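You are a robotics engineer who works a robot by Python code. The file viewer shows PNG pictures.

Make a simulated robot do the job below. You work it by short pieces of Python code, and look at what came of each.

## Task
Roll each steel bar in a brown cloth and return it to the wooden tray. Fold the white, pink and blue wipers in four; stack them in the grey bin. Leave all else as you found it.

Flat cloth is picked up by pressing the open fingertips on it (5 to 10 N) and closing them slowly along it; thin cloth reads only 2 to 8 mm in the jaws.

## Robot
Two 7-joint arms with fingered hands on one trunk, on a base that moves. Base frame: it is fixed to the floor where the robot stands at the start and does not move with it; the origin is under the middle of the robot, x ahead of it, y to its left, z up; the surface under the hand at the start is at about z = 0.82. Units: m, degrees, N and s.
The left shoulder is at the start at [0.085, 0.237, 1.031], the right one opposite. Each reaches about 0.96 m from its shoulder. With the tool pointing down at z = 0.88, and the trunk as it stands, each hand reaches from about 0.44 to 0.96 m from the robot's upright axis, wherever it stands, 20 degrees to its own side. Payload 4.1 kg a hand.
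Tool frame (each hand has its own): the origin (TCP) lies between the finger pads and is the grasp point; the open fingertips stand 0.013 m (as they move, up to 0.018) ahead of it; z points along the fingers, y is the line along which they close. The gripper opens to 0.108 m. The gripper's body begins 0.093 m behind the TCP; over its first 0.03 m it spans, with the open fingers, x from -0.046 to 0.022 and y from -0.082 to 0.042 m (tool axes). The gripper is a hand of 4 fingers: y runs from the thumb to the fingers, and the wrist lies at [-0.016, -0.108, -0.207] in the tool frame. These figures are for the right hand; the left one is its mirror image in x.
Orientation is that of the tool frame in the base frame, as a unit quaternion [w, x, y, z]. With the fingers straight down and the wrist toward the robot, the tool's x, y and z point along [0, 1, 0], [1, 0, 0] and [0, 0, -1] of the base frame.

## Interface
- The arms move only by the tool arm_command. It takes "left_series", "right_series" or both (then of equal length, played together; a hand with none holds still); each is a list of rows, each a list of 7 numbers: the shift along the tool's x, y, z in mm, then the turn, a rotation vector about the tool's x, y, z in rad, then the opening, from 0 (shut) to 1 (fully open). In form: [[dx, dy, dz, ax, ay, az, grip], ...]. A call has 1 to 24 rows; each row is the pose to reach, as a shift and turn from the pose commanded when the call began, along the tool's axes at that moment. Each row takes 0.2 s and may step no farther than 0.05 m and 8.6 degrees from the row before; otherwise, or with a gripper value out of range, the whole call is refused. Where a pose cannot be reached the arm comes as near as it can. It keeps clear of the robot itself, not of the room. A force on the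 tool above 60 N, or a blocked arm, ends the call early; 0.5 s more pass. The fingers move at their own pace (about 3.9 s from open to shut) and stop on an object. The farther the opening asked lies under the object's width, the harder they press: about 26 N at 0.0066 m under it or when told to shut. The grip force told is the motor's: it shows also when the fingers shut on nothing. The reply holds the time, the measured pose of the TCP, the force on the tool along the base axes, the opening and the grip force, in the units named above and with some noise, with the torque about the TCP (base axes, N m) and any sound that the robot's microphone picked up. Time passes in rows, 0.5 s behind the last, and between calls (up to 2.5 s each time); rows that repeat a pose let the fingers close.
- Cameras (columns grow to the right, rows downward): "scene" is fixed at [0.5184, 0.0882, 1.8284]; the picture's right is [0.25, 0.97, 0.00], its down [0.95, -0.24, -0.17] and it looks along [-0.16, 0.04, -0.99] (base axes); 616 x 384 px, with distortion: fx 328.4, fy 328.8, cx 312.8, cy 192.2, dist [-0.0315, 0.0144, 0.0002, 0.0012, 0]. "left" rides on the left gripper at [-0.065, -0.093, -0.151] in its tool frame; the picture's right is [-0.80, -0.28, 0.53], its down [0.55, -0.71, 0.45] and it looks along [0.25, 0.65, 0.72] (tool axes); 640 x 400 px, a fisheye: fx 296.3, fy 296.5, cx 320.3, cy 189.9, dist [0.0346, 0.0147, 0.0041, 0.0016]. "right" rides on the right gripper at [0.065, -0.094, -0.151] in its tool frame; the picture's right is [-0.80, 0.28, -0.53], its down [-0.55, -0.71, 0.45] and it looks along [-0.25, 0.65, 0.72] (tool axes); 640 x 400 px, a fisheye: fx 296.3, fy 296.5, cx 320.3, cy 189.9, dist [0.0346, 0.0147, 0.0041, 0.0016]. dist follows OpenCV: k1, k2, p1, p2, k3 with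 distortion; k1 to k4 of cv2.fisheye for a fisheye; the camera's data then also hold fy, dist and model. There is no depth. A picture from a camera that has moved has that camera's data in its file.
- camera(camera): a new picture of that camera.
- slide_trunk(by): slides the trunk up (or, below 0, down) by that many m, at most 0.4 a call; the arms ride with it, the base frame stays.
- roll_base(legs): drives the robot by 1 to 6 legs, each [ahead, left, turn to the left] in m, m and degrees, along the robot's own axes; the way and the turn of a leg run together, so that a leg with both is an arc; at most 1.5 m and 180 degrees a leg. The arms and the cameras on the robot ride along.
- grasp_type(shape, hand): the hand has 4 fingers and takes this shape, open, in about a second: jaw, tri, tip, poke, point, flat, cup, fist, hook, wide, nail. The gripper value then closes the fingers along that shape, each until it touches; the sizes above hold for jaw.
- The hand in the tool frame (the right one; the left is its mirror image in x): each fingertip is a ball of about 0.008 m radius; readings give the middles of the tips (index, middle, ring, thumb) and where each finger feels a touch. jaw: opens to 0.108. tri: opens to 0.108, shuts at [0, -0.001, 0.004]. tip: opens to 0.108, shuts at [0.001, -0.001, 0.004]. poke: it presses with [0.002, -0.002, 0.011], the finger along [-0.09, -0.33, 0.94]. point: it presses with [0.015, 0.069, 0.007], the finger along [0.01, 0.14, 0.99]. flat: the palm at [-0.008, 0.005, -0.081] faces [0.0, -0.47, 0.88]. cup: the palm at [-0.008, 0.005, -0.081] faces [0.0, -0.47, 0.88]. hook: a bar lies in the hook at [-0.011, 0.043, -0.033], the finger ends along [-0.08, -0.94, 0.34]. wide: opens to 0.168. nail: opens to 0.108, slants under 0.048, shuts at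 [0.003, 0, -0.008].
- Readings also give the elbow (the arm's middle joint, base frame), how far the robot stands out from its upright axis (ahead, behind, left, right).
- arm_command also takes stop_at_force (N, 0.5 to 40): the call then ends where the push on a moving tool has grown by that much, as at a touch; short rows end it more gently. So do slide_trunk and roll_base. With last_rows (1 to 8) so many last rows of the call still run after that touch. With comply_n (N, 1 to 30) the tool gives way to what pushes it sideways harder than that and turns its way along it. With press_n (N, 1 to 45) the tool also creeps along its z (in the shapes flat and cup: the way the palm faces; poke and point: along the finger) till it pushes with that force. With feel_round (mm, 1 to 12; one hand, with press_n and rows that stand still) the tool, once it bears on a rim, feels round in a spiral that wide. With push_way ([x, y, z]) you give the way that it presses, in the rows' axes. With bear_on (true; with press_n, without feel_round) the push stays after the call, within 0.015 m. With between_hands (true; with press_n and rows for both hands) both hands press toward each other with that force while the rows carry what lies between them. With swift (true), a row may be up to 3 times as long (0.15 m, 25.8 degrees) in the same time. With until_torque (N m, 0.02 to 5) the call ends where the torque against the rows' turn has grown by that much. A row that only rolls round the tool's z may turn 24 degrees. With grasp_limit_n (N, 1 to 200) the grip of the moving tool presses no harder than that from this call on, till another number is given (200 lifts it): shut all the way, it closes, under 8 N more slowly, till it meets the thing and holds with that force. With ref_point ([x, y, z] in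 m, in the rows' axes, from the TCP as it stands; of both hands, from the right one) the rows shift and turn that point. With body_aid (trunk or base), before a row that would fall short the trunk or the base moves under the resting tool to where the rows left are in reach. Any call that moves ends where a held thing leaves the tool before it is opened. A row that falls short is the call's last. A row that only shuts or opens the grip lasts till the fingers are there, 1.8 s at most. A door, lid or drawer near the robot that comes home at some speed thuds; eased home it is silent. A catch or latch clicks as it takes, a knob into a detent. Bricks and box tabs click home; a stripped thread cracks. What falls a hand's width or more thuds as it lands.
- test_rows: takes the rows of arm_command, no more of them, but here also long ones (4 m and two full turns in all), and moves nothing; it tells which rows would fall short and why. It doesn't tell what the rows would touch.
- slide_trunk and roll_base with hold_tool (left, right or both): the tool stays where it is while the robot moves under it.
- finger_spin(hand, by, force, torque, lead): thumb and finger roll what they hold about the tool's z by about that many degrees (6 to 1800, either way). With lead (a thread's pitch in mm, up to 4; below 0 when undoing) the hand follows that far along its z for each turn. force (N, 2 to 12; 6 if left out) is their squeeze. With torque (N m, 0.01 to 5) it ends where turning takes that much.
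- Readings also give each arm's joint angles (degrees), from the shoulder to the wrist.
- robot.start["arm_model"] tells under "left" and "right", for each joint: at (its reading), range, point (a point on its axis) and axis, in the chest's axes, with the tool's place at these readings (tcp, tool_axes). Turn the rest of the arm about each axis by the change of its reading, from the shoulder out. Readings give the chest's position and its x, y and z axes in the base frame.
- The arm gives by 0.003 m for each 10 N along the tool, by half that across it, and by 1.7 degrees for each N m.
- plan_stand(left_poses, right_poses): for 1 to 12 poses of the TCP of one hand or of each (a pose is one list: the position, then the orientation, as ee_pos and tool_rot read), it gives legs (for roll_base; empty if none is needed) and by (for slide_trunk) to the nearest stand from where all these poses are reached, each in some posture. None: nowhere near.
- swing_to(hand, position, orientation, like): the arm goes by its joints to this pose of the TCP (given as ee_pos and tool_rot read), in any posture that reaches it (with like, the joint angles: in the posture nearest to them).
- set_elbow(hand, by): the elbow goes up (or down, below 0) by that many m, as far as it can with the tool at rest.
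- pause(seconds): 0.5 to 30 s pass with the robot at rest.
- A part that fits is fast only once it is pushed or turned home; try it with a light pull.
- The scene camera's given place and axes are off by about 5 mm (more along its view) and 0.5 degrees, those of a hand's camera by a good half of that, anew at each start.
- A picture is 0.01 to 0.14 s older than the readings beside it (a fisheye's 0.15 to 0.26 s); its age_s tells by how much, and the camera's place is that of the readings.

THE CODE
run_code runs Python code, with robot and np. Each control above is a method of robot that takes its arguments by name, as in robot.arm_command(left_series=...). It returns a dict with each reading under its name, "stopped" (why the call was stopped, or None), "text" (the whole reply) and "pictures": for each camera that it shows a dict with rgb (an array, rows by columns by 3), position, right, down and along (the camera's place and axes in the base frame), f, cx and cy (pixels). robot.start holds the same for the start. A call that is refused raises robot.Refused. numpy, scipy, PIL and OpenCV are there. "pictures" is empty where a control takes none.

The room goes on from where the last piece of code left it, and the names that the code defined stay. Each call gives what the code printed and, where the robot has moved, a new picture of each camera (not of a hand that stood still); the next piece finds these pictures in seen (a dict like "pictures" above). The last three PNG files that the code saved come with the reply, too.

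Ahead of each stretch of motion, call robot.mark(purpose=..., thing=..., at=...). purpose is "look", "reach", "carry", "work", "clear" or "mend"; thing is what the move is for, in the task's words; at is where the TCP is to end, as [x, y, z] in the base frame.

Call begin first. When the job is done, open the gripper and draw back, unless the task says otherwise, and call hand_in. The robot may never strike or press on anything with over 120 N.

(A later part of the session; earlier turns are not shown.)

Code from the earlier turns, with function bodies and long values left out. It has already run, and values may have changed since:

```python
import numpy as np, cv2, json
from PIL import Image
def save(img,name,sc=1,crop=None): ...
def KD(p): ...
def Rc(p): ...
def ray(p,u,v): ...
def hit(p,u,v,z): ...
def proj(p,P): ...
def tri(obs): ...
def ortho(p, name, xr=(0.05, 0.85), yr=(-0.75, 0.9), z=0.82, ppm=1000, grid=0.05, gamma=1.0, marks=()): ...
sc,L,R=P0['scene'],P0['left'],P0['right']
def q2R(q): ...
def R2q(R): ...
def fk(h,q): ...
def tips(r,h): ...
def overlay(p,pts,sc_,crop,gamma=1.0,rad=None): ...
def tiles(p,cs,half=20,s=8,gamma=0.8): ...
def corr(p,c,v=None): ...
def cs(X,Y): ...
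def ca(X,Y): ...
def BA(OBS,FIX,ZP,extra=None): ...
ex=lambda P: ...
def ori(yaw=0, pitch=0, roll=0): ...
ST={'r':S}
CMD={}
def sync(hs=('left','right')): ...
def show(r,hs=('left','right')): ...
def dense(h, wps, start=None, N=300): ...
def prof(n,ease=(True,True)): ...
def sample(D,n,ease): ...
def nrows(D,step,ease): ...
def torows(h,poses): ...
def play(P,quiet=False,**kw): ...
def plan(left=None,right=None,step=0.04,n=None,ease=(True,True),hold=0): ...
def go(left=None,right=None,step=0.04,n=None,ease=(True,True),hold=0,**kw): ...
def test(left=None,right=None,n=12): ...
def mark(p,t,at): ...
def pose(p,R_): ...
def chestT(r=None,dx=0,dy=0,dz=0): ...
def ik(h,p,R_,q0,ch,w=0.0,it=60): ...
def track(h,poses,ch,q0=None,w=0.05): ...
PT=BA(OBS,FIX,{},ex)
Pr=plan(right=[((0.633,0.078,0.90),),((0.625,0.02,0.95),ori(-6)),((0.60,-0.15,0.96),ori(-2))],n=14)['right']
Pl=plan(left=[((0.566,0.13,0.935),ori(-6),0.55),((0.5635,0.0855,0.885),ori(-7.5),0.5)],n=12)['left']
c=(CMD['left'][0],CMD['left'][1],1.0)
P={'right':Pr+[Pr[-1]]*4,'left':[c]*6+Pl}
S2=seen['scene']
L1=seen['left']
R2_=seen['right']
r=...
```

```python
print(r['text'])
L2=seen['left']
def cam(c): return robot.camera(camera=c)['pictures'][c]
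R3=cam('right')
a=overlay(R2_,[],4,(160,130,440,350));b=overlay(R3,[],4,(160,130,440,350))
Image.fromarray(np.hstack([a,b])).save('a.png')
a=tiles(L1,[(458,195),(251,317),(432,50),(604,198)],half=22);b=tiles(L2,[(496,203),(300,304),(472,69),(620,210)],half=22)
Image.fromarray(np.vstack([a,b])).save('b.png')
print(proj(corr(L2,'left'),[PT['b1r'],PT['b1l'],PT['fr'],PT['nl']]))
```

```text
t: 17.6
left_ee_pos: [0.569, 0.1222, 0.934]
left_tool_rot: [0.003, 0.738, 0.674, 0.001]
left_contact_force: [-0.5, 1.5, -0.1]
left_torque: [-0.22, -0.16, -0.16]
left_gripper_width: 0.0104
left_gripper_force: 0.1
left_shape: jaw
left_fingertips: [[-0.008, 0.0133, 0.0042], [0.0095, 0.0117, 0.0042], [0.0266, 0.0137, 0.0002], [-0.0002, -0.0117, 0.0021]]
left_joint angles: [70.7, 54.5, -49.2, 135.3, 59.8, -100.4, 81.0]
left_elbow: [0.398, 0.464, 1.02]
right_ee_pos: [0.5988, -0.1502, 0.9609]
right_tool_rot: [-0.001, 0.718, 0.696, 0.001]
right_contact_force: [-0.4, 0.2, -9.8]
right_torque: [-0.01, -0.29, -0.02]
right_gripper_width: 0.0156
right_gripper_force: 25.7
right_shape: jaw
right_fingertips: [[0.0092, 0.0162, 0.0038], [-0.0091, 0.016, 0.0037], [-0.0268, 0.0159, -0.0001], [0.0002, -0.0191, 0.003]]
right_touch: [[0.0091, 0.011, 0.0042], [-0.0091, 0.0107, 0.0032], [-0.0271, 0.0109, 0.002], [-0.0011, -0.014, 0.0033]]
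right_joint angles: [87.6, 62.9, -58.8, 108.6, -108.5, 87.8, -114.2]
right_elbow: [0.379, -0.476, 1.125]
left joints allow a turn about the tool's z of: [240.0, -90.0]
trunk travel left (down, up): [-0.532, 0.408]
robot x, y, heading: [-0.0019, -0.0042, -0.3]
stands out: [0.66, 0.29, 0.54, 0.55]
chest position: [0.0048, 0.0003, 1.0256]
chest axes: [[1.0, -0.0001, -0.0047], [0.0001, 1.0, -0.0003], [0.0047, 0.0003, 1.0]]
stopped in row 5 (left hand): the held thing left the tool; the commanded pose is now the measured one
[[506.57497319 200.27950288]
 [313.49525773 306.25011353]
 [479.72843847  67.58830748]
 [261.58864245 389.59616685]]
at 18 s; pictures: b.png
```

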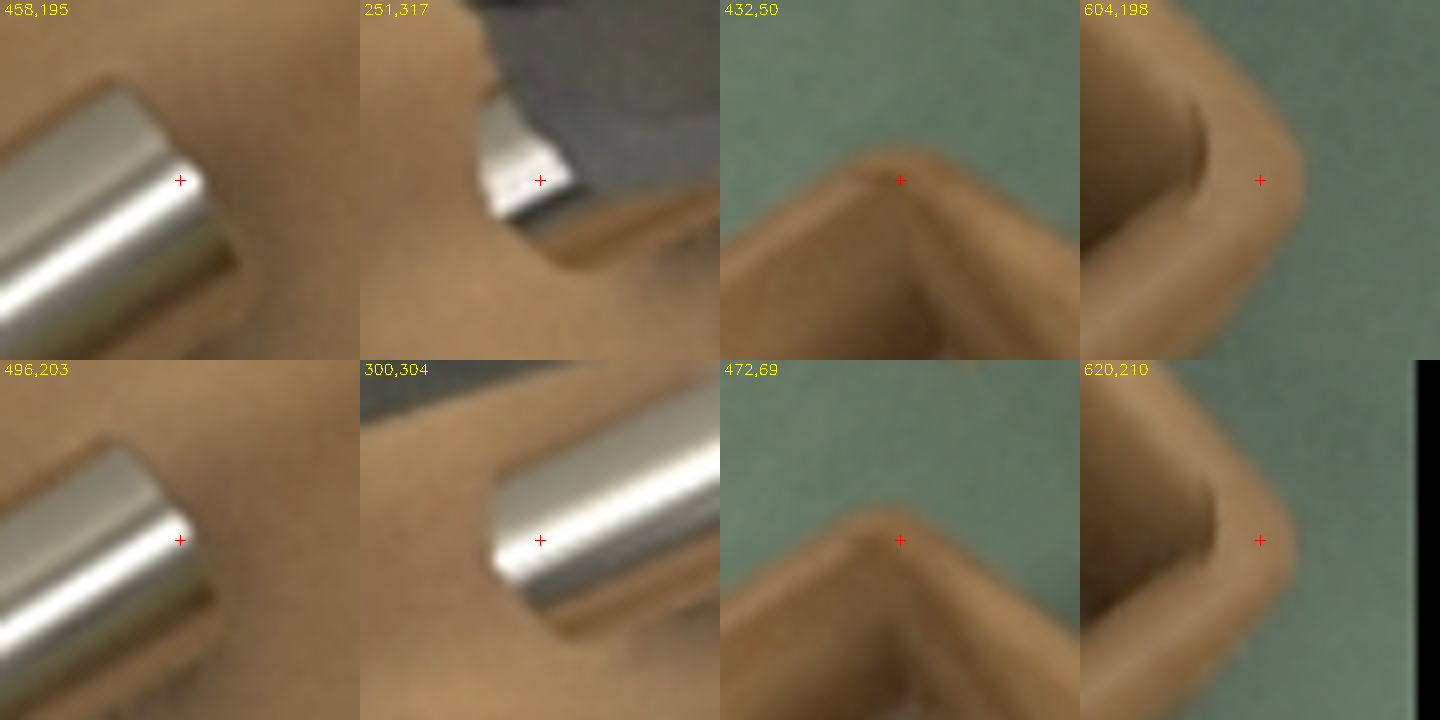

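```python
L2=cam('left')
uv=proj(corr(L2,'left'),[PT['b1r'],PT['b1l'],PT['fr'],PT['nl']]);print(uv)
Image.fromarray(tiles(L2,uv,half=22)).save('b.png')
a=overlay(R2_,[],3,(160,130,440,350));b=overlay(R3,[],3,(160,130,440,350))
Image.fromarray(np.hstack([a,b])).save('a.png')
```

```text
[[506.57497319 200.27950288]
 [313.49525773 306.25011353]
 [479.72843847  67.58830748]
 [261.58864245 389.59616685]]
at 18 s; pictures: b.png, a.png
```

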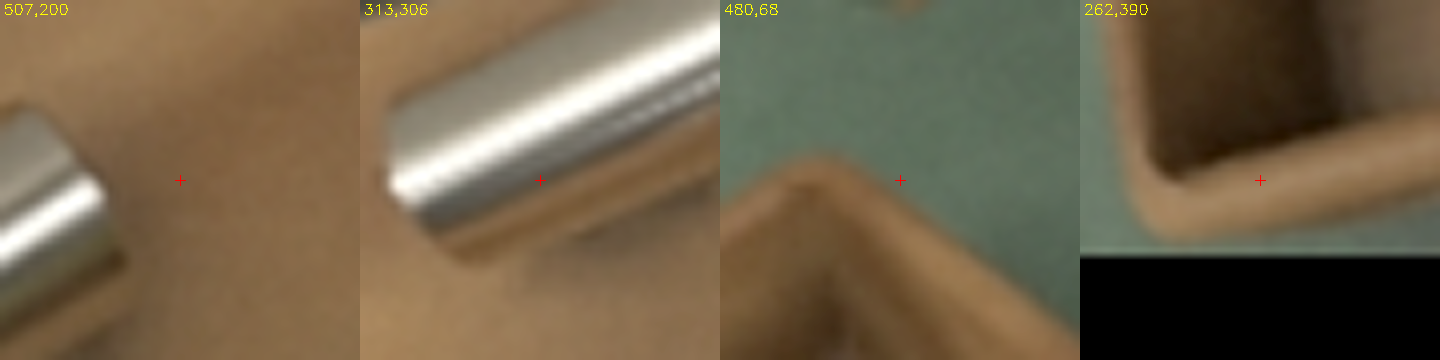

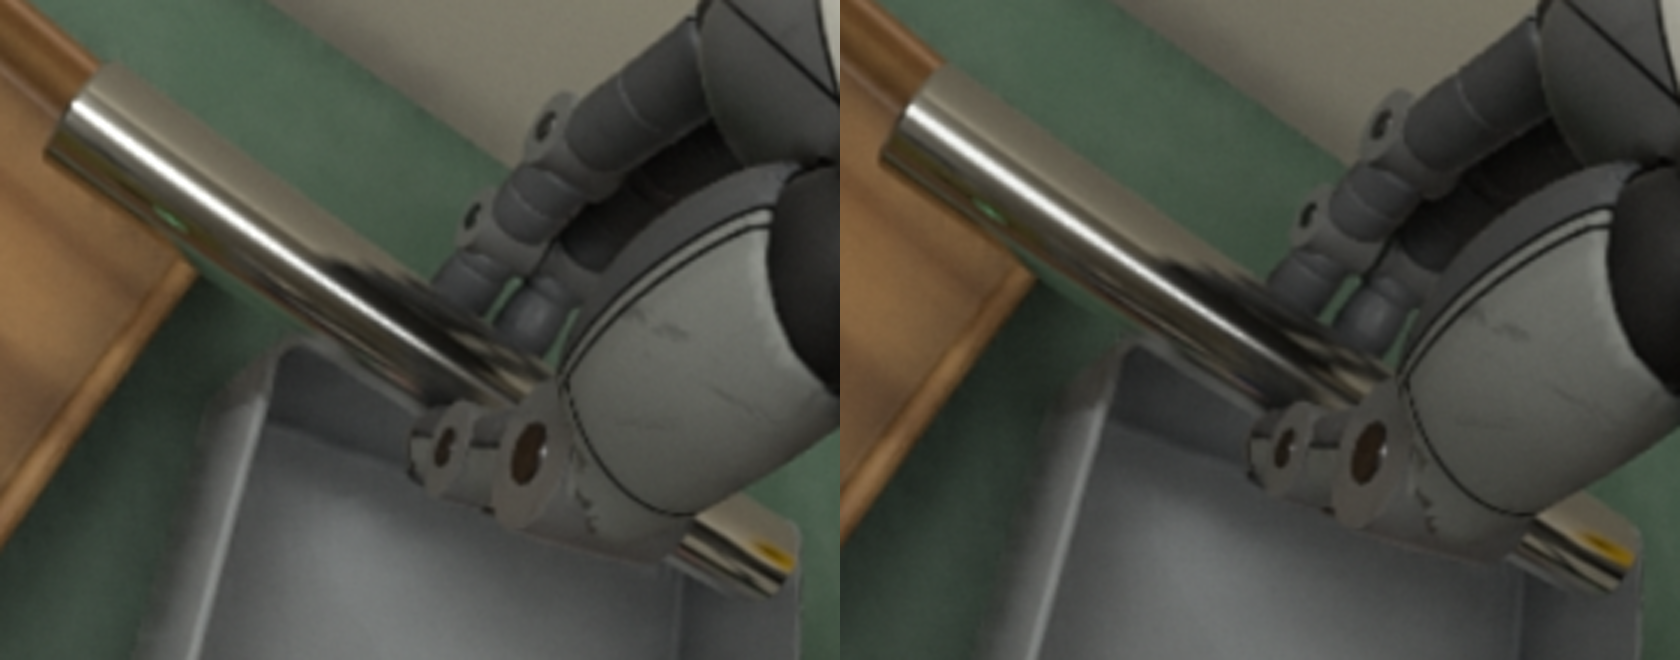

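```python
S3=seen['scene']
print(hit(corr(S3,'scene'),279,261.6,0.842))
Image.fromarray(np.hstack([overlay(sc,[],8,(265,240,325,290)),overlay(cam('scene'),[],8,(265,240,325,290))])).save('a.png')
mark('mend','near steel bar',(0.5642,0.086,0.84))
r=go(left=[((0.566,0.095,0.90),ori(-7.5),0.40),((0.5642,0.086,0.868),None,0.45)],n=6,ease=(True,False))
r=go(left=[((0.5642,0.086,0.832),)],step=0.005,ease=(False,False),stop_at_force=5)
```

```text
[ 0.55029053 -0.01080111  0.842     ]
t 19.3 stopped: None | base [-0.0019, -0.0042, -0.3] chest z 1.0255
  left [0.5645, 0.0855, 0.8675] yaw/pitch/roll [-7.5 -0.2  0.1] F [0.9, 1.0, 0.3] T [-0.19, 0.2, 0.01] w 0.0442 gf 0.0 elb [0.409, 0.439, 0.975] q [66.4, 48.5, -56.6, 134.9, 49.5, -98.7, 82.5]
  * right_touch [[0.0103, 0.011, 0.0032], [-0.0099, 0.0109, 0.0035], [-0.0273, 0.0109, 0.0022], [-0.0009, -0.0141, 0.0034]]
  * left joints allow a turn about the tool's z of [250.0, -80.0]
t 21.5 stopped: stopped in row 8 (left hand): the force on the tool changed by as much as was asked; the commanded pose now lies on the row's line, as far along as the tool got | base [-0.0019, -0.0042, -0.3] chest z 1.0254
  left [0.5649, 0.0851, 0.8408] yaw/pitch/roll [-7.5 -0.1  0.1] F [2.3, 2.1, 1.5] T [-0.26, 0.21, -0.22] w 0.0473 gf 0.0 elb [0.404, 0.44, 0.956] q [63.6, 47.8, -58.9, 134.6, 45.1, -97.3, 82.3]
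  * left_touch [None, [0.0137, 0.0304, 0.013], None, None]
  * right_touch [[0.008, 0.0105, 0.0035], [-0.0095, 0.0111, 0.0041], [-0.0268, 0.01, 0.0018], [-0.0009, -0.0144, 0.0025]]
  * left joints allow a turn about the tool's z of [250.0, -80.0]
  * stopped in row 8 (left hand) the force on the tool changed by as much as was asked; the commanded pose now lies on the row's line, as far along as the tool got
at 21 s; pictures: scene, left, a.png
```

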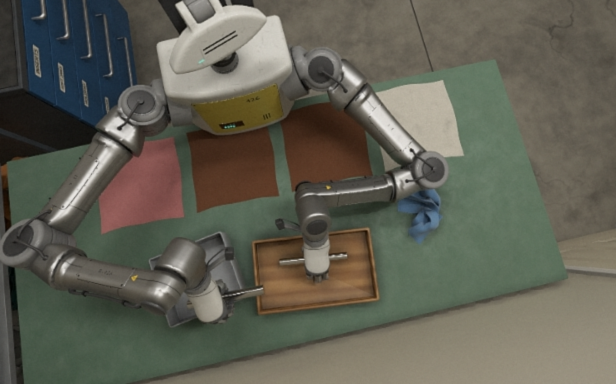

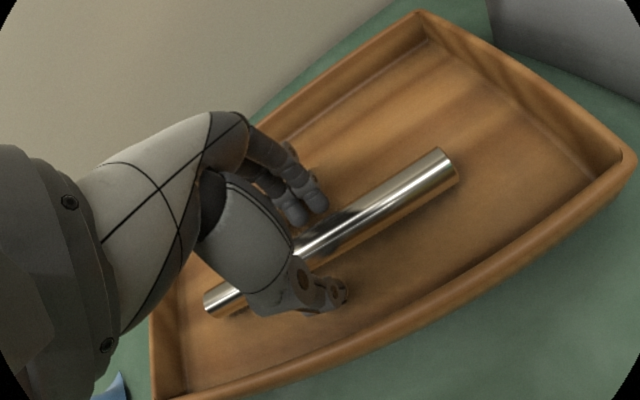

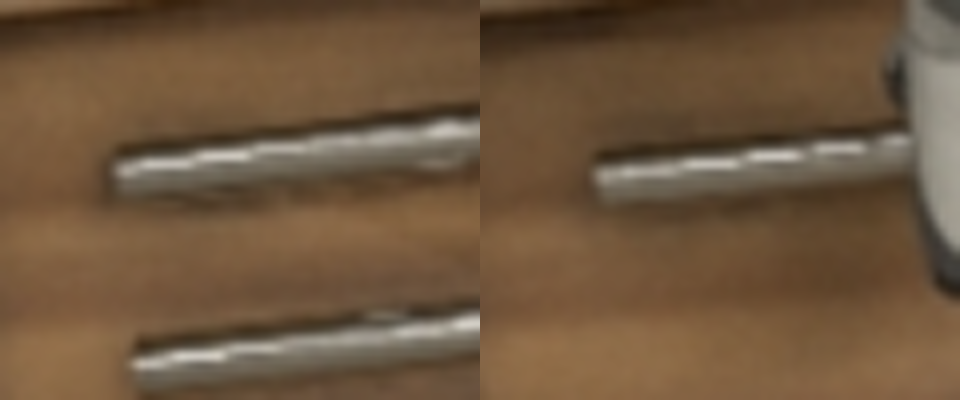

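```python
L3=seen['left'];Lc=corr(L3,'left')
a=hit(Lc,448,164,0.840);b=hit(Lc,209,305,0.840)
print(a,b,(a+b)/2,np.linalg.norm(a-b),np.degrees(np.arctan2(-(b-a)[0],(b-a)[1])))
Sc=corr(seen['scene'],'scene')
a=hit(Sc,279,262,0.84);b=hit(Sc,347,256,0.84);print(a,b,(a+b)/2,np.degrees(np.arctan2(-(b-a)[0],(b-a)[1])))
Image.fromarray(np.hstack([tiles(L3,[(448,164),(209,305)],half=25),tiles(seen['scene'],[(279,262),(347,256)],half=25)])).save('a.png')
```

```text
[ 0.55162014 -0.00925905  0.84      ] [0.58378958 0.19389099 0.84      ] [0.56770486 0.09231597 0.84      ] 0.20568133029345595 -8.998249039917182
[ 0.55147771 -0.01127411  0.84      ] [0.58417653 0.1876745  0.84      ] [0.56782712 0.08820019 0.84      ] -9.333580316864541
at 21 s; pictures: a.png
```

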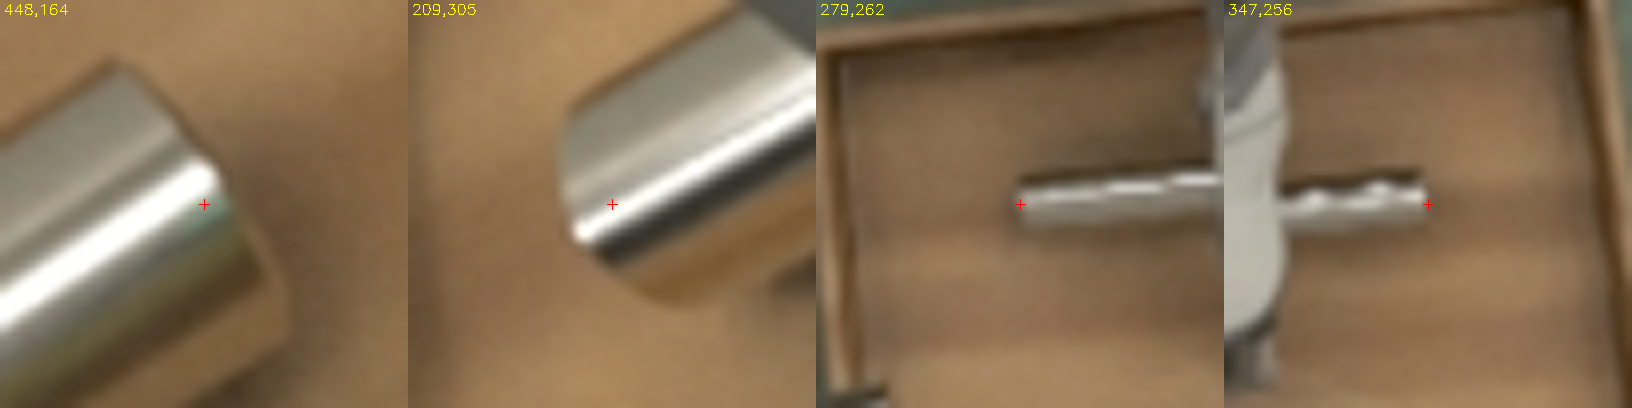

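```python
r=go(left=[((0.5678,0.0868,0.8406),ori(-9.2),0.3)],n=2,quiet=True)
r=go(left=[(None,None,0.0)],n=1,hold=1)
print(r['left_fingertips'])
mark('carry','near steel bar',(0.568,0.088,0.885))
r=go(left=[((0.568,0.088,0.885),)],n=6)
print(r['left_fingertips'])
```

```text
t 23.3 stopped: None | base [-0.0019, -0.0042, -0.3] chest z 1.0255
  left [0.5671, 0.0869, 0.8418] yaw/pitch/roll [-9.2 -0.1  0.1] F [0.6, -0.6, 3.2] T [-0.11, 0.18, -0.15] w 0.0264 gf 25.7 elb [0.402, 0.445, 0.958] q [63.4, 48.5, -58.4, 134.3, 45.7, -95.6, 80.2]
  * left_mean force [-0.05, -0.27, 2.72]
  * left_touch [[-0.0076, 0.0161, 0.0031], [0.0089, 0.0167, 0.0028], [0.0274, 0.0161, 0.0], [-0.0012, -0.0088, 0.0015]]
  * right_mean force [-0.54, -0.57, -9.76]
  * right_touch [[0.0079, 0.0112, 0.004], [-0.0084, 0.0115, 0.0043], [-0.0259, 0.0103, 0.0018], [-0.0011, -0.0138, 0.0028]]
  * left joints allow a turn about the tool's z of [250.0, -80.0]
[[-0.0077, 0.0218, 0.0029], [0.009, 0.0207, 0.0032], [0.0267, 0.0223, 0.0002], [0.0001, -0.0138, 0.0009]]
t 25.0 stopped: None | base [-0.0019, -0.0042, -0.3] chest z 1.0254
  left [0.5672, 0.0881, 0.8846] yaw/pitch/roll [-9.3 -0.   0. ] F [0.9, 1.1, -7.4] T [-0.08, 0.21, 0.01] w 0.0245 gf 26.1 elb [0.409, 0.443, 0.984] q [67.3, 49.3, -54.3, 134.8, 52.1, -98.2, 80.0]
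  * left_touch [[-0.008, 0.0159, 0.0024], [0.0101, 0.0159, 0.0028], [0.0271, 0.0159, 0.0024], [0.0002, -0.0092, 0.0022]]
  * right_touch [[0.0082, 0.0105, 0.0037], [-0.0087, 0.0106, 0.0033], [-0.0259, 0.0102, 0.0021], [-0.0012, -0.0144, 0.0032]]
  * left joints allow a turn about the tool's z of [250.0, -90.0]
[[-0.0081, 0.0208, 0.0042], [0.0105, 0.0211, 0.0037], [0.0266, 0.0206, -0.0003], [-0.0004, -0.0141, 0.002]]
at 25 s; pictures: scene, left
```

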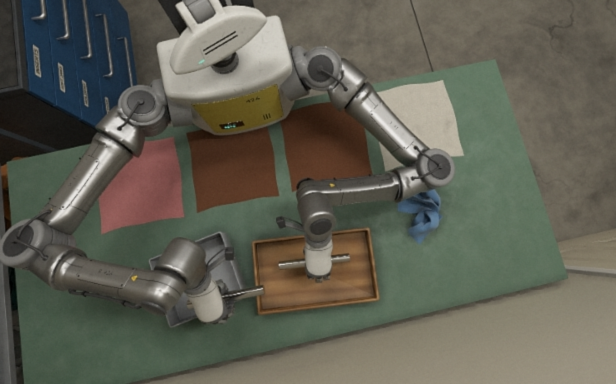

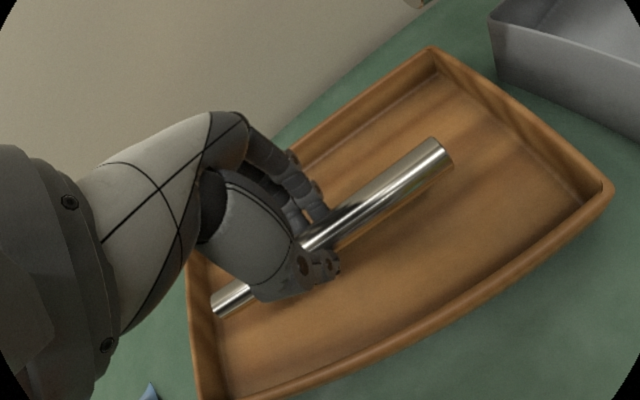

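```python
mark('carry','steel bars',(0.15,0.22,0.915))
r=go(left=[((0.575,0.10,0.905),),((0.60,0.15,0.915),ori(-2.3))],n=6)
r=robot.roll_base(legs=[[-0.46,0.068,0]]);ST['r']=r;sync();show(r)
```

```text
t 26.7 stopped: None | base [-0.0019, -0.0042, -0.3] chest z 1.0254
  left [0.6002, 0.1505, 0.915] yaw/pitch/roll [-2.3 -0.2 -0.2] F [1.2, 0.6, -7.1] T [-0.17, 0.23, -0.15] w 0.0245 gf 26.0 elb [0.387, 0.477, 1.006] q [67.1, 56.0, -49.1, 130.8, 56.8, -97.7, 77.4]
  * left_touch [[-0.0079, 0.0165, 0.0023], [0.0102, 0.0159, 0.0027], [0.027, 0.0154, 0.0018], [0.0, -0.0093, 0.0024]]
  * right_touch [[0.008, 0.0115, 0.0039], [-0.0089, 0.0108, 0.0037], [-0.0281, 0.0108, 0.0025], [0.0001, -0.0135, 0.0027]]
  * left joints allow a turn about the tool's z of [240.0, -140.0]
t 30.1 stopped: None | base [-0.4643, 0.0669, -0.4] chest z 1.0254
  left [0.1387, 0.2141, 0.9141] yaw/pitch/roll [-3.  -0.2 -0.1] F [1.1, 0.6, -8.0] T [-0.13, 0.11, -0.09] w 0.0247 gf 26.2 elb [-0.071, 0.543, 1.005] q [67.0, 56.0, -49.1, 130.9, 56.6, -97.7, 77.4]
  right [0.1348, -0.087, 0.9604] yaw/pitch/roll [-2.4 -0.   0.2] F [-0.7, -0.2, -7.7] T [0.15, 0.02, -0.04] w 0.0157 gf 26.5 elb [-0.09, -0.409, 1.125] q [87.6, 62.9, -58.8, 108.6, -108.5, 87.8, -114.1]
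  * left_touch [[-0.008, 0.0167, 0.0032], [0.0097, 0.0164, 0.0032], [0.0266, 0.0145, 0.0034], [-0.0004, -0.0085, 0.0026]]
  * right_touch [[0.0092, 0.011, 0.0046], [-0.0082, 0.0107, 0.0033], [-0.027, 0.0097, 0.0018], [-0.0006, -0.0142, 0.0029]]
at 30 s; pictures: scene, right, left
```

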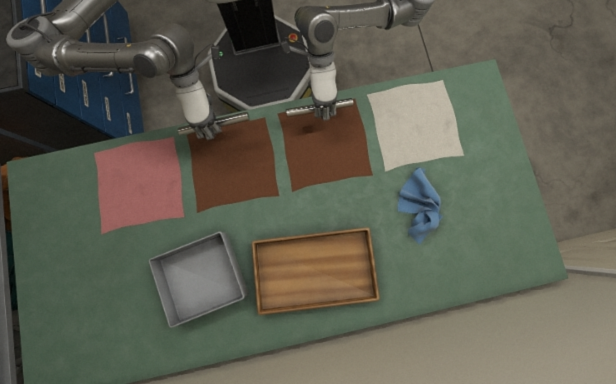

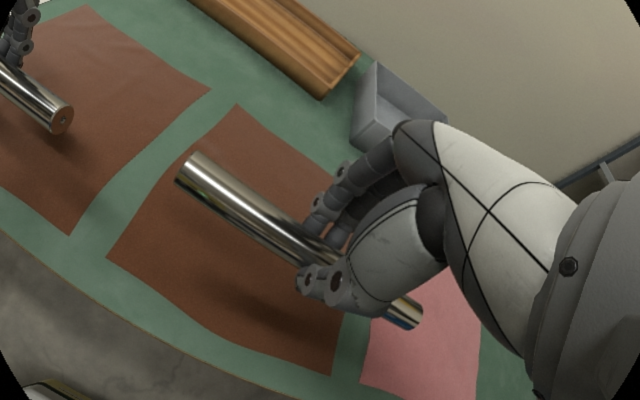

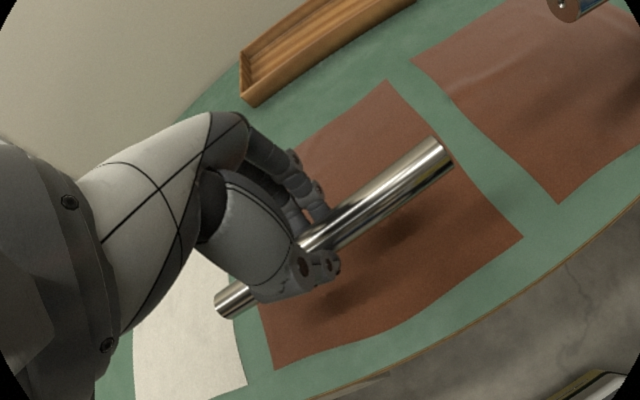

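```python
S4,L4,R4=seen['scene'],seen['left'],seen['right']
ortho(corr(S4,'scene'),'o.png',gamma=0.8,xr=(0,0.85))
a=ortho(corr(L4,'left'),'a.png',xr=(0.0,0.45),yr=(-0.3,0.5),ppm=1500,gamma=0.8)
b=ortho(corr(R4,'right'),'b.png',xr=(0.0,0.45),yr=(-0.3,0.5),ppm=1500,gamma=0.8)
for n,o in dict(Lfr=[('scene',S4,836/3*0+292,191.3),('left',L4,388,79),('right',R4,211,89)],Rfl=[('scene',S4,278.3,195.3),('left',L4,411,61),('right',R4,236,104)],Lnr=[('left',L4,523,238),('right',R4,70,235)],Rnl=[('left',L4,562,203),('right',R4,106,257)],Lfl=[('scene',S4,372,174.6),('right',R4,87,6)]).items():
    print(n,tri([(corr(p,c),u,v) for c,p,u,v in o]))
```

```text
Lfr (array([0.35274536, 0.07466534, 0.8182093 ]), [0.0011, 0.0018, 0.0017])
Rfl (array([0.35470312, 0.0322691 , 0.81829197]), [0.0008, 0.0016, 0.0017])
Lnr (array([0.09311951, 0.08998958, 0.81639685]), [0.001, 0.001])
Rnl (array([0.09349705, 0.04735106, 0.82338006]), [0.001, 0.001])
Lfl (array([0.36396131, 0.33012451, 0.81867149]), [0.0019, 0.0019])
at 30 s; pictures: o.png, a.png, b.png
```

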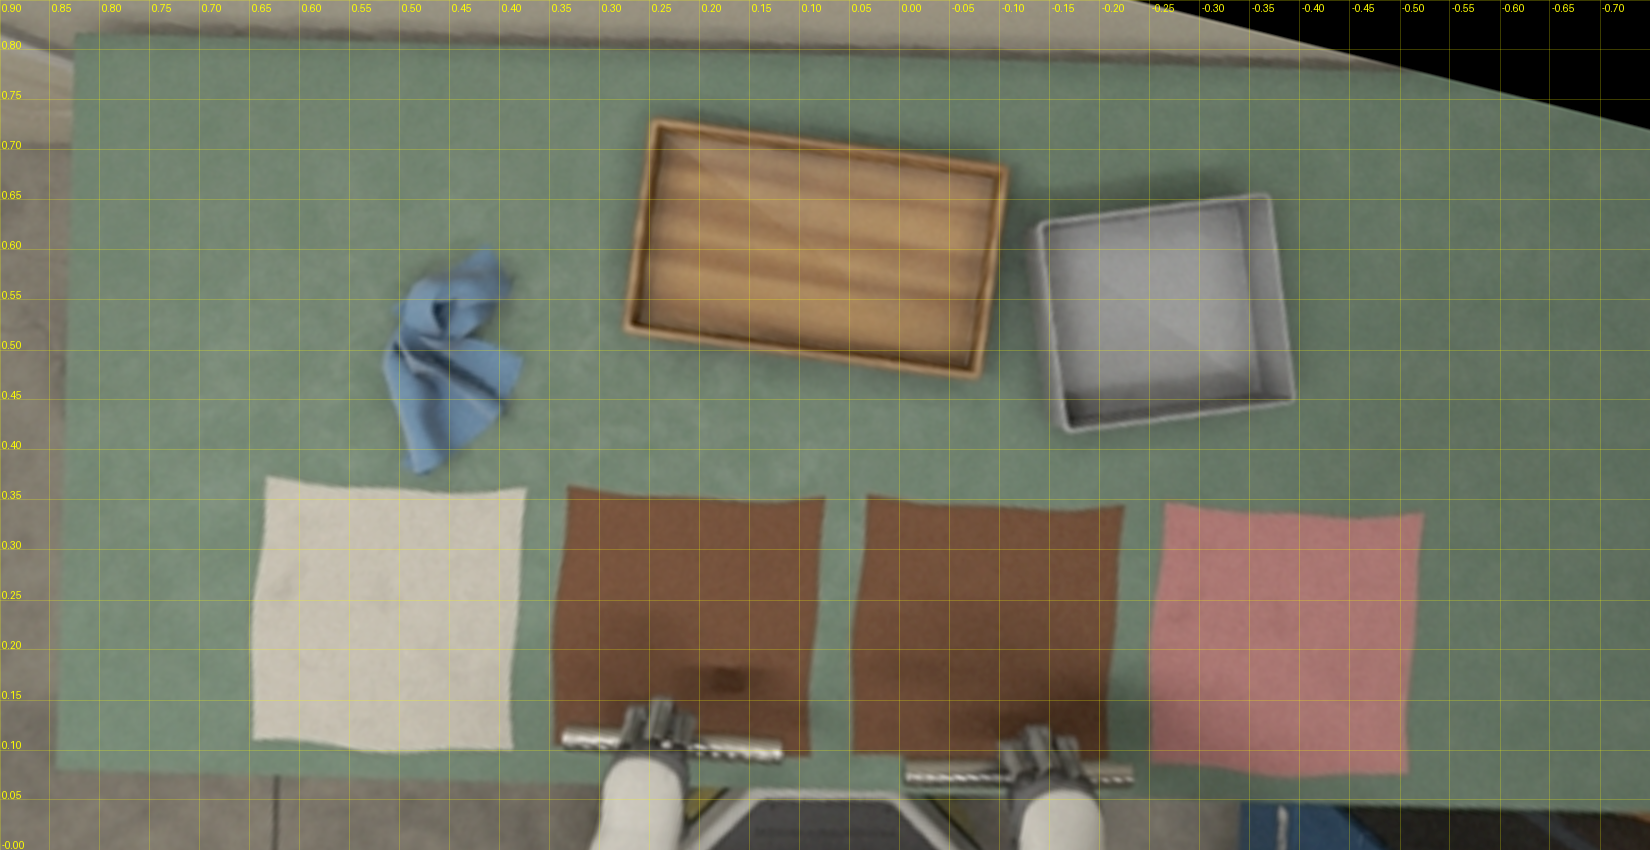

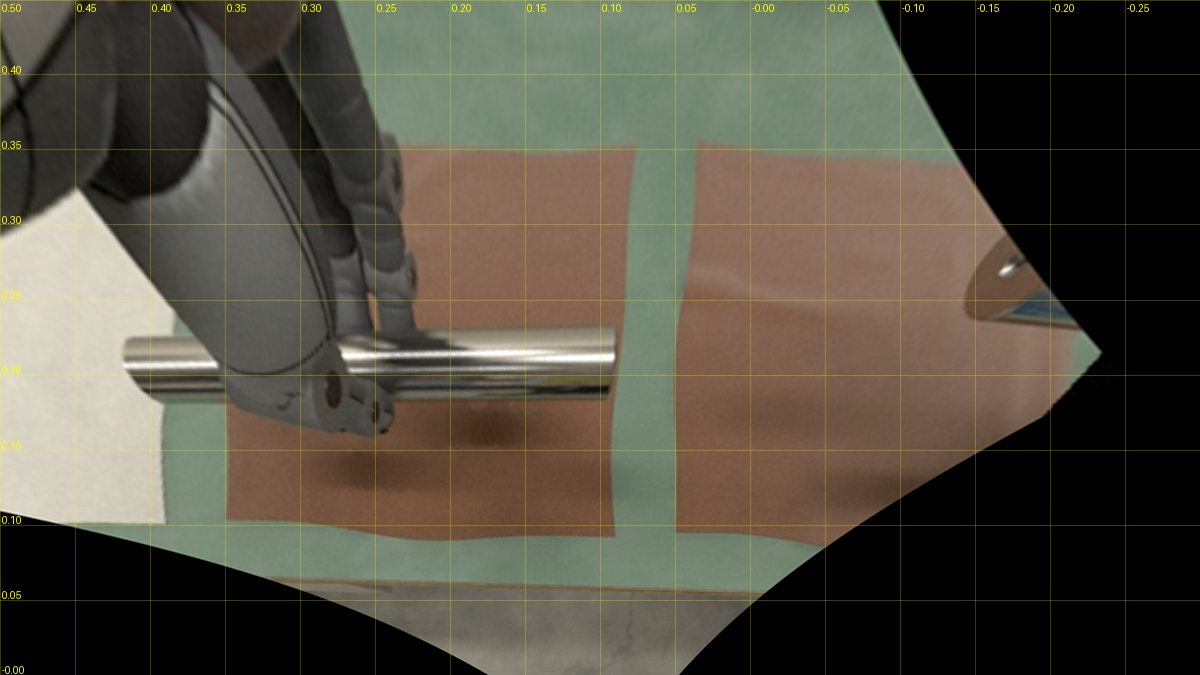

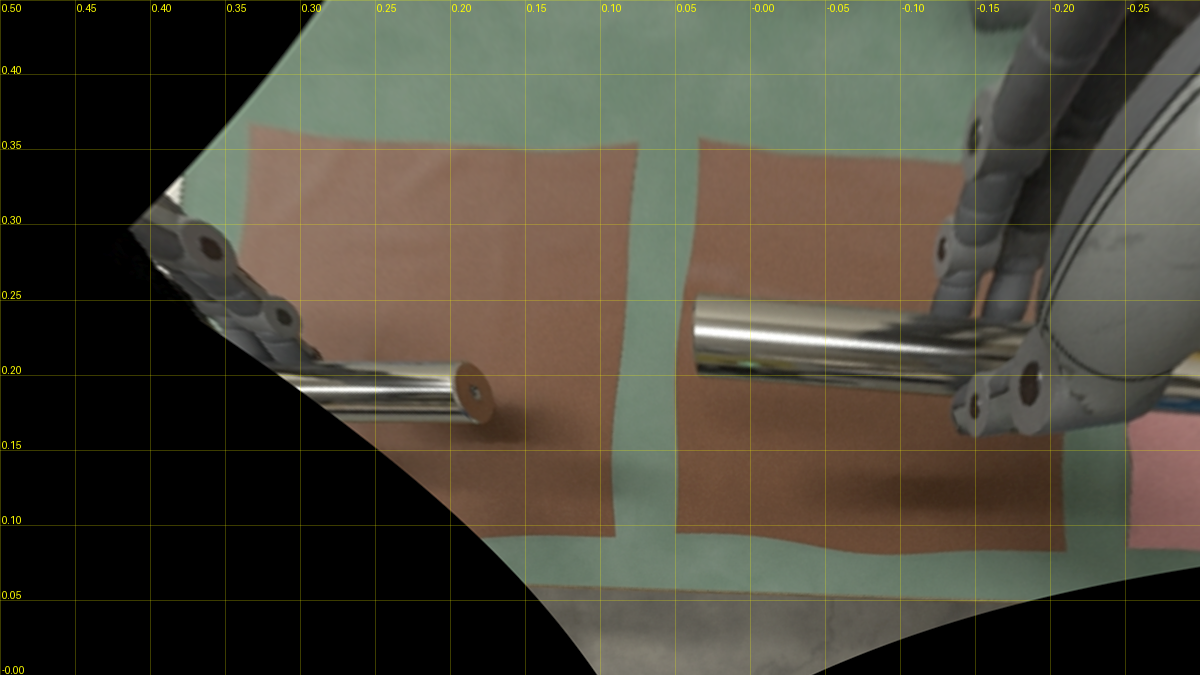

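```python
Image.fromarray(np.vstack([tiles(S4,[(179,131),(248,117),(286,112),(354,102)]),np.hstack([tiles(R4,[(187,168),(414,316),(62,119)]),tiles(L4,[(443,152)])])])).save('a.png')
Sc,Lc,Rr=corr(S4,'scene'),corr(L4,'left'),corr(R4,'right')
print('R bar left',tri([(Sc,248,117),(Rr,187,168)]),'right',tri([(Sc,179,131),(Rr,412,315)]))
print('L bar right',tri([(Sc,286,112),(Lc,443,152),(Rr,62,119)]),'left',tri([(Sc,354,102),(Lc,221,304)]))
```

```text
R bar left (array([0.14168003, 0.00890537, 0.95565217]), [0.0008, 0.0008]) right (array([ 0.13073968, -0.18911417,  0.9486969 ]), [0.0006, 0.0006])
L bar right (array([0.13877642, 0.11640995, 0.9190798 ]), [0.0012, 0.0013, 0.001]) left (array([0.15018556, 0.31990486, 0.90314616]), [0.0, 0.0])
at 30 s; pictures: a.png
```

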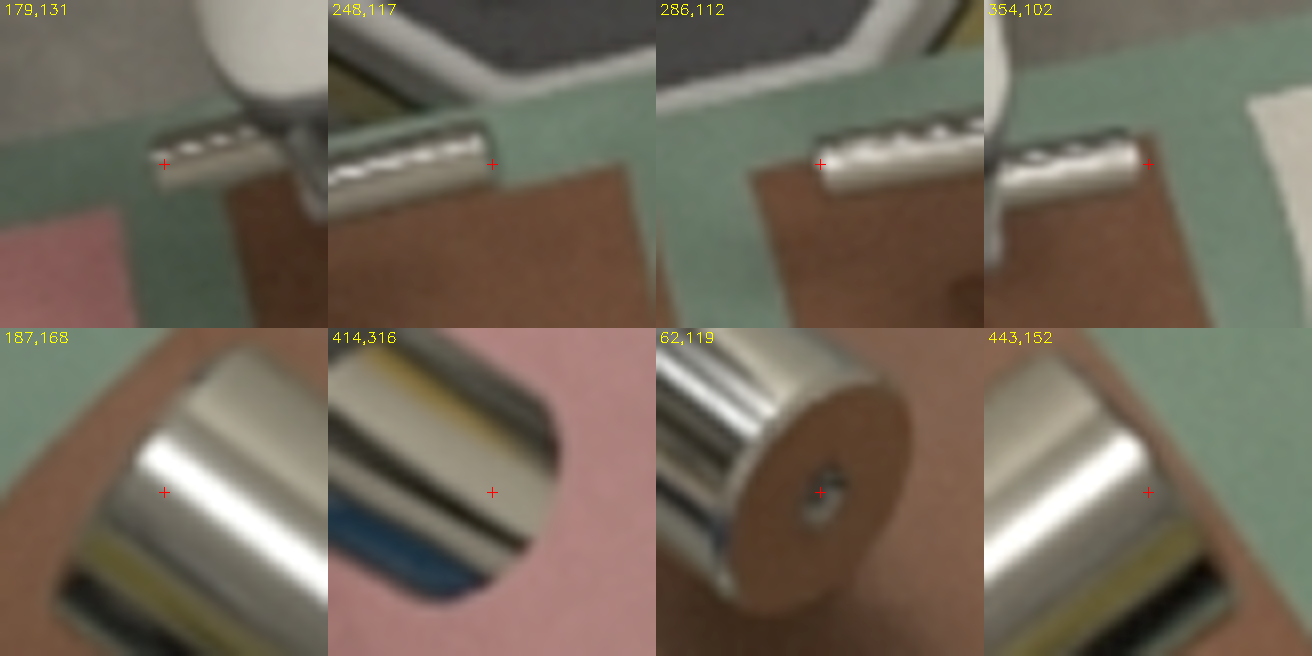

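```python
mark('carry','steel bars onto the brown cloths',(0.178,0.21,0.836))
r=go(left=[((0.172,0.211,0.88),ori(-2.2,0,1.5)),((0.178,0.210,0.850),ori(-2.1,0,2))],right=[((0.168,-0.083,0.89),ori(-1.8)),((0.173,-0.082,0.853),ori(-1.7,0,-1))],n=7,ease=(True,True),quiet=True)
r=go(left=[((0.178,0.210,0.8355),)],right=[((0.173,-0.082,0.8395),)],n=5,hold=1)
```

```text
t 33.9 stopped: None | base [-0.4642, 0.0669, -0.4] chest z 1.0254
  left [0.178, 0.2104, 0.8358] yaw/pitch/roll [-2.3  0.2  1.9] F [1.4, 1.6, -5.9] T [-0.2, 0.33, -0.02] w 0.0247 gf 25.9 elb [-0.068, 0.528, 0.959] q [61.9, 51.3, -56.3, 123.3, 44.5, -92.1, 74.5]
  right [0.1728, -0.0821, 0.8399] yaw/pitch/roll [-1.9  0.3 -0.9] F [0.5, 0.3, -6.9] T [-0.08, -0.01, 0.12] w 0.0161 gf 25.9 elb [-0.07, -0.398, 1.063] q [78.6, 57.5, -64.9, 105.6, -120.9, 79.2, -112.6]
  * left_touch [[-0.0097, 0.016, 0.003], [0.0095, 0.0158, 0.0029], [0.0272, 0.0151, 0.0021], [0.0002, -0.0091, 0.0021]]
  * right_touch [[0.0084, 0.0105, 0.0044], [-0.0092, 0.0107, 0.0044], [-0.0273, 0.0099, 0.0017], [-0.0019, -0.0144, 0.0032]]
  * left joints allow a turn about the tool's z of [240.0, -100.0]
  * right joints allow a turn about the tool's z of [310.0, -40.0]
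at 34 s; pictures: scene, right, left
```

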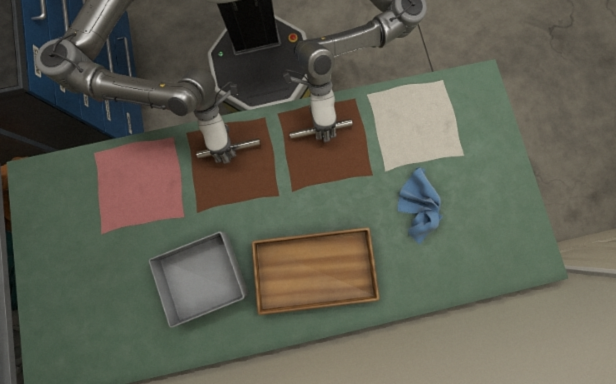

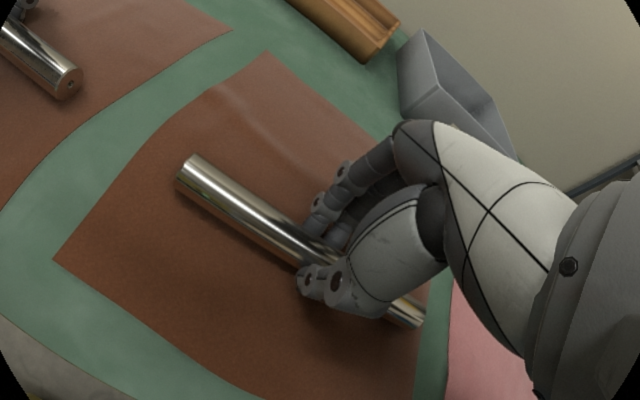

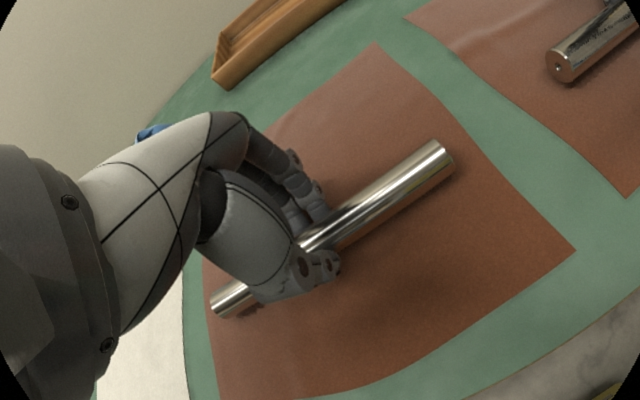

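```python
r=go(left=[((0.178,0.210,0.833),)],right=[((0.173,-0.082,0.8355),)],n=2,hold=2)
```

```text
t 35.2 stopped: None | base [-0.4643, 0.0669, -0.4] chest z 1.0255
  left [0.1776, 0.2102, 0.8352] yaw/pitch/roll [-2.3  0.3  2. ] F [1.7, 1.9, -3.0] T [-0.31, 0.24, -0.09] w 0.0248 gf 26.3 elb [-0.068, 0.528, 0.958] q [61.8, 51.3, -56.3, 123.2, 44.3, -91.9, 74.5]
  right [0.1727, -0.0818, 0.8378] yaw/pitch/roll [-1.9  0.2 -1. ] F [-0.3, 0.6, -1.5] T [-0.01, -0.22, -0.08] w 0.0162 gf 26.1 elb [-0.07, -0.398, 1.062] q [78.5, 57.3, -65.1, 105.5, -121.1, 79.1, -112.5]
  * left_mean force [1.66, 2.02, -3.32]
  * left_touch [[-0.0087, 0.0159, 0.003], [0.0095, 0.0161, 0.0035], [0.0272, 0.0159, 0.0021], [0.0, -0.0088, 0.0019]]
  * right_mean force [0.28, 0.64, -2.11]
  * right_touch [[0.0096, 0.0111, 0.0038], [-0.0097, 0.0108, 0.0046], [-0.0275, 0.01, 0.0019], [-0.0012, -0.0133, 0.003]]
  * left joints allow a turn about the tool's z of [240.0, -100.0]
  * right joints allow a turn about the tool's z of [310.0, -40.0]
at 35 s; pictures: scene
```

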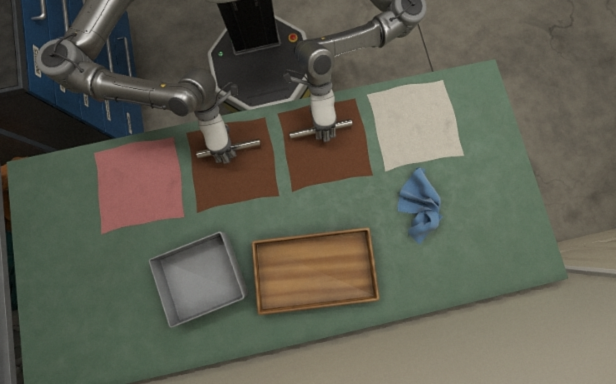

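```python
sync()
mark('clear','steel bars',(0.178,0.21,0.87))
r=go(left=[((0.178,0.210,0.837),None,0.38)],right=[((0.173,-0.082,0.839),None,0.34)],n=2,hold=2,quiet=True)
r=go(left=[((0.177,0.211,0.866),ori(-2.3,1,0),0.38),((0.150,0.214,0.878),ori(-2.3,3,0),0.32)],right=[((0.173,-0.082,0.868),ori(-2.3,1,0),0.34),((0.145,-0.082,0.878),ori(-2.3,3,0),0.32)],n=6)
print(r['left_fingertips'],r['right_fingertips'])
```

```text
t 40.5 stopped: None | base [-0.4642, 0.0669, -0.4] chest z 1.0255
  left [0.1498, 0.2137, 0.8767] yaw/pitch/roll [-2.3  2.8 -0.2] F [1.5, 0.6, -0.8] T [0.03, 0.07, 0.03] w 0.035 gf 0.0 elb [-0.076, 0.543, 0.973] q [62.1, 54.4, -52.0, 130.5, 46.8, -94.9, 77.5]
  right [0.1447, -0.0824, 0.876] yaw/pitch/roll [-2.   2.8 -0.1] F [-0.1, -0.2, -1.2] T [0.18, 0.0, -0.11] w 0.0341 gf 0.1 elb [-0.082, -0.41, 1.083] q [80.7, 60.7, -62.9, 112.3, -119.6, 82.0, -108.9]
  * left joints allow a turn about the tool's z of [240.0, -90.0]
  * right joints allow a turn about the tool's z of [310.0, -40.0]
[[-0.0085, 0.0249, 0.0043], [0.0094, 0.0247, 0.0039], [0.0282, 0.0258, 0.0011], [0.0014, -0.0248, 0.0036]] [[0.0097, 0.0247, 0.0054], [-0.0098, 0.0252, 0.0038], [-0.0273, 0.0258, 0.0001], [-0.0013, -0.0263, 0.0034]]
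at 40 s; pictures: scene, right, left
```

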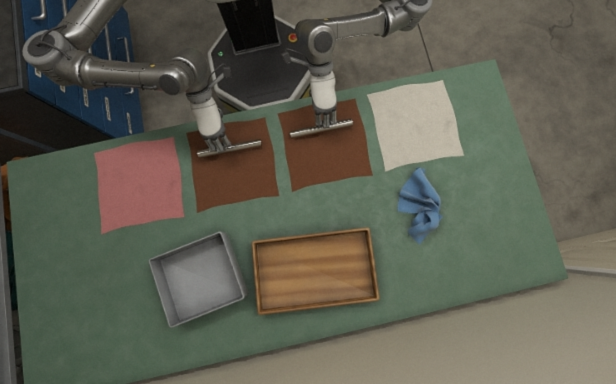

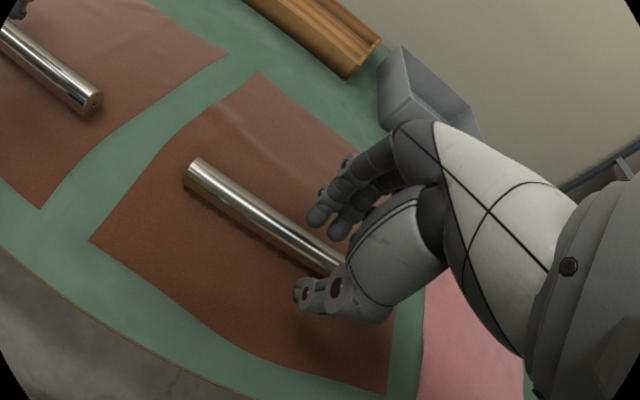

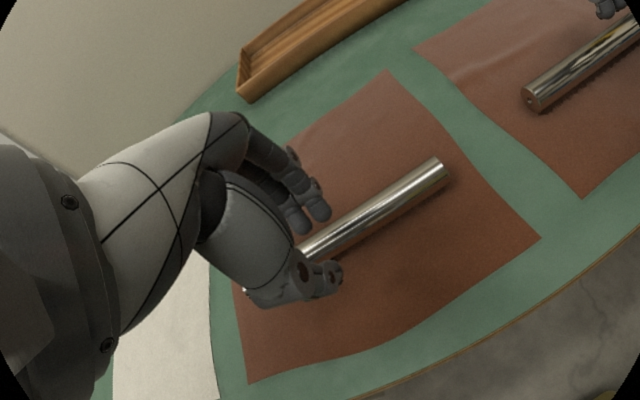

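```python
def C(c): return corr(seen[c],c)
LAST={}
def upd():
    for c in seen: LAST[c]=seen[c]
upd()
def K(c): return corr(LAST[c],c)
def multi(name,xr,yr,z=0.822,ppm=1500,cams=('scene','left','right'),gamma=0.75,marks=(),horiz=False,grid=0.05):
    ims=[]
    for c in cams:
        ortho(K(c),'/tmp/_t.png',xr=xr,yr=yr,z=z,ppm=ppm,gamma=gamma,marks=marks,grid=grid); ims.append(np.array(Image.open('/tmp/_t.png')))
    Image.fromarray(np.hstack(ims) if horiz else np.vstack(ims)).save(name)
multi('a.png',(0.04,0.26),(-0.25,0.4),z=0.833,ppm=2000)
```

```text
at 40 s; pictures: _t.png, a.png
```

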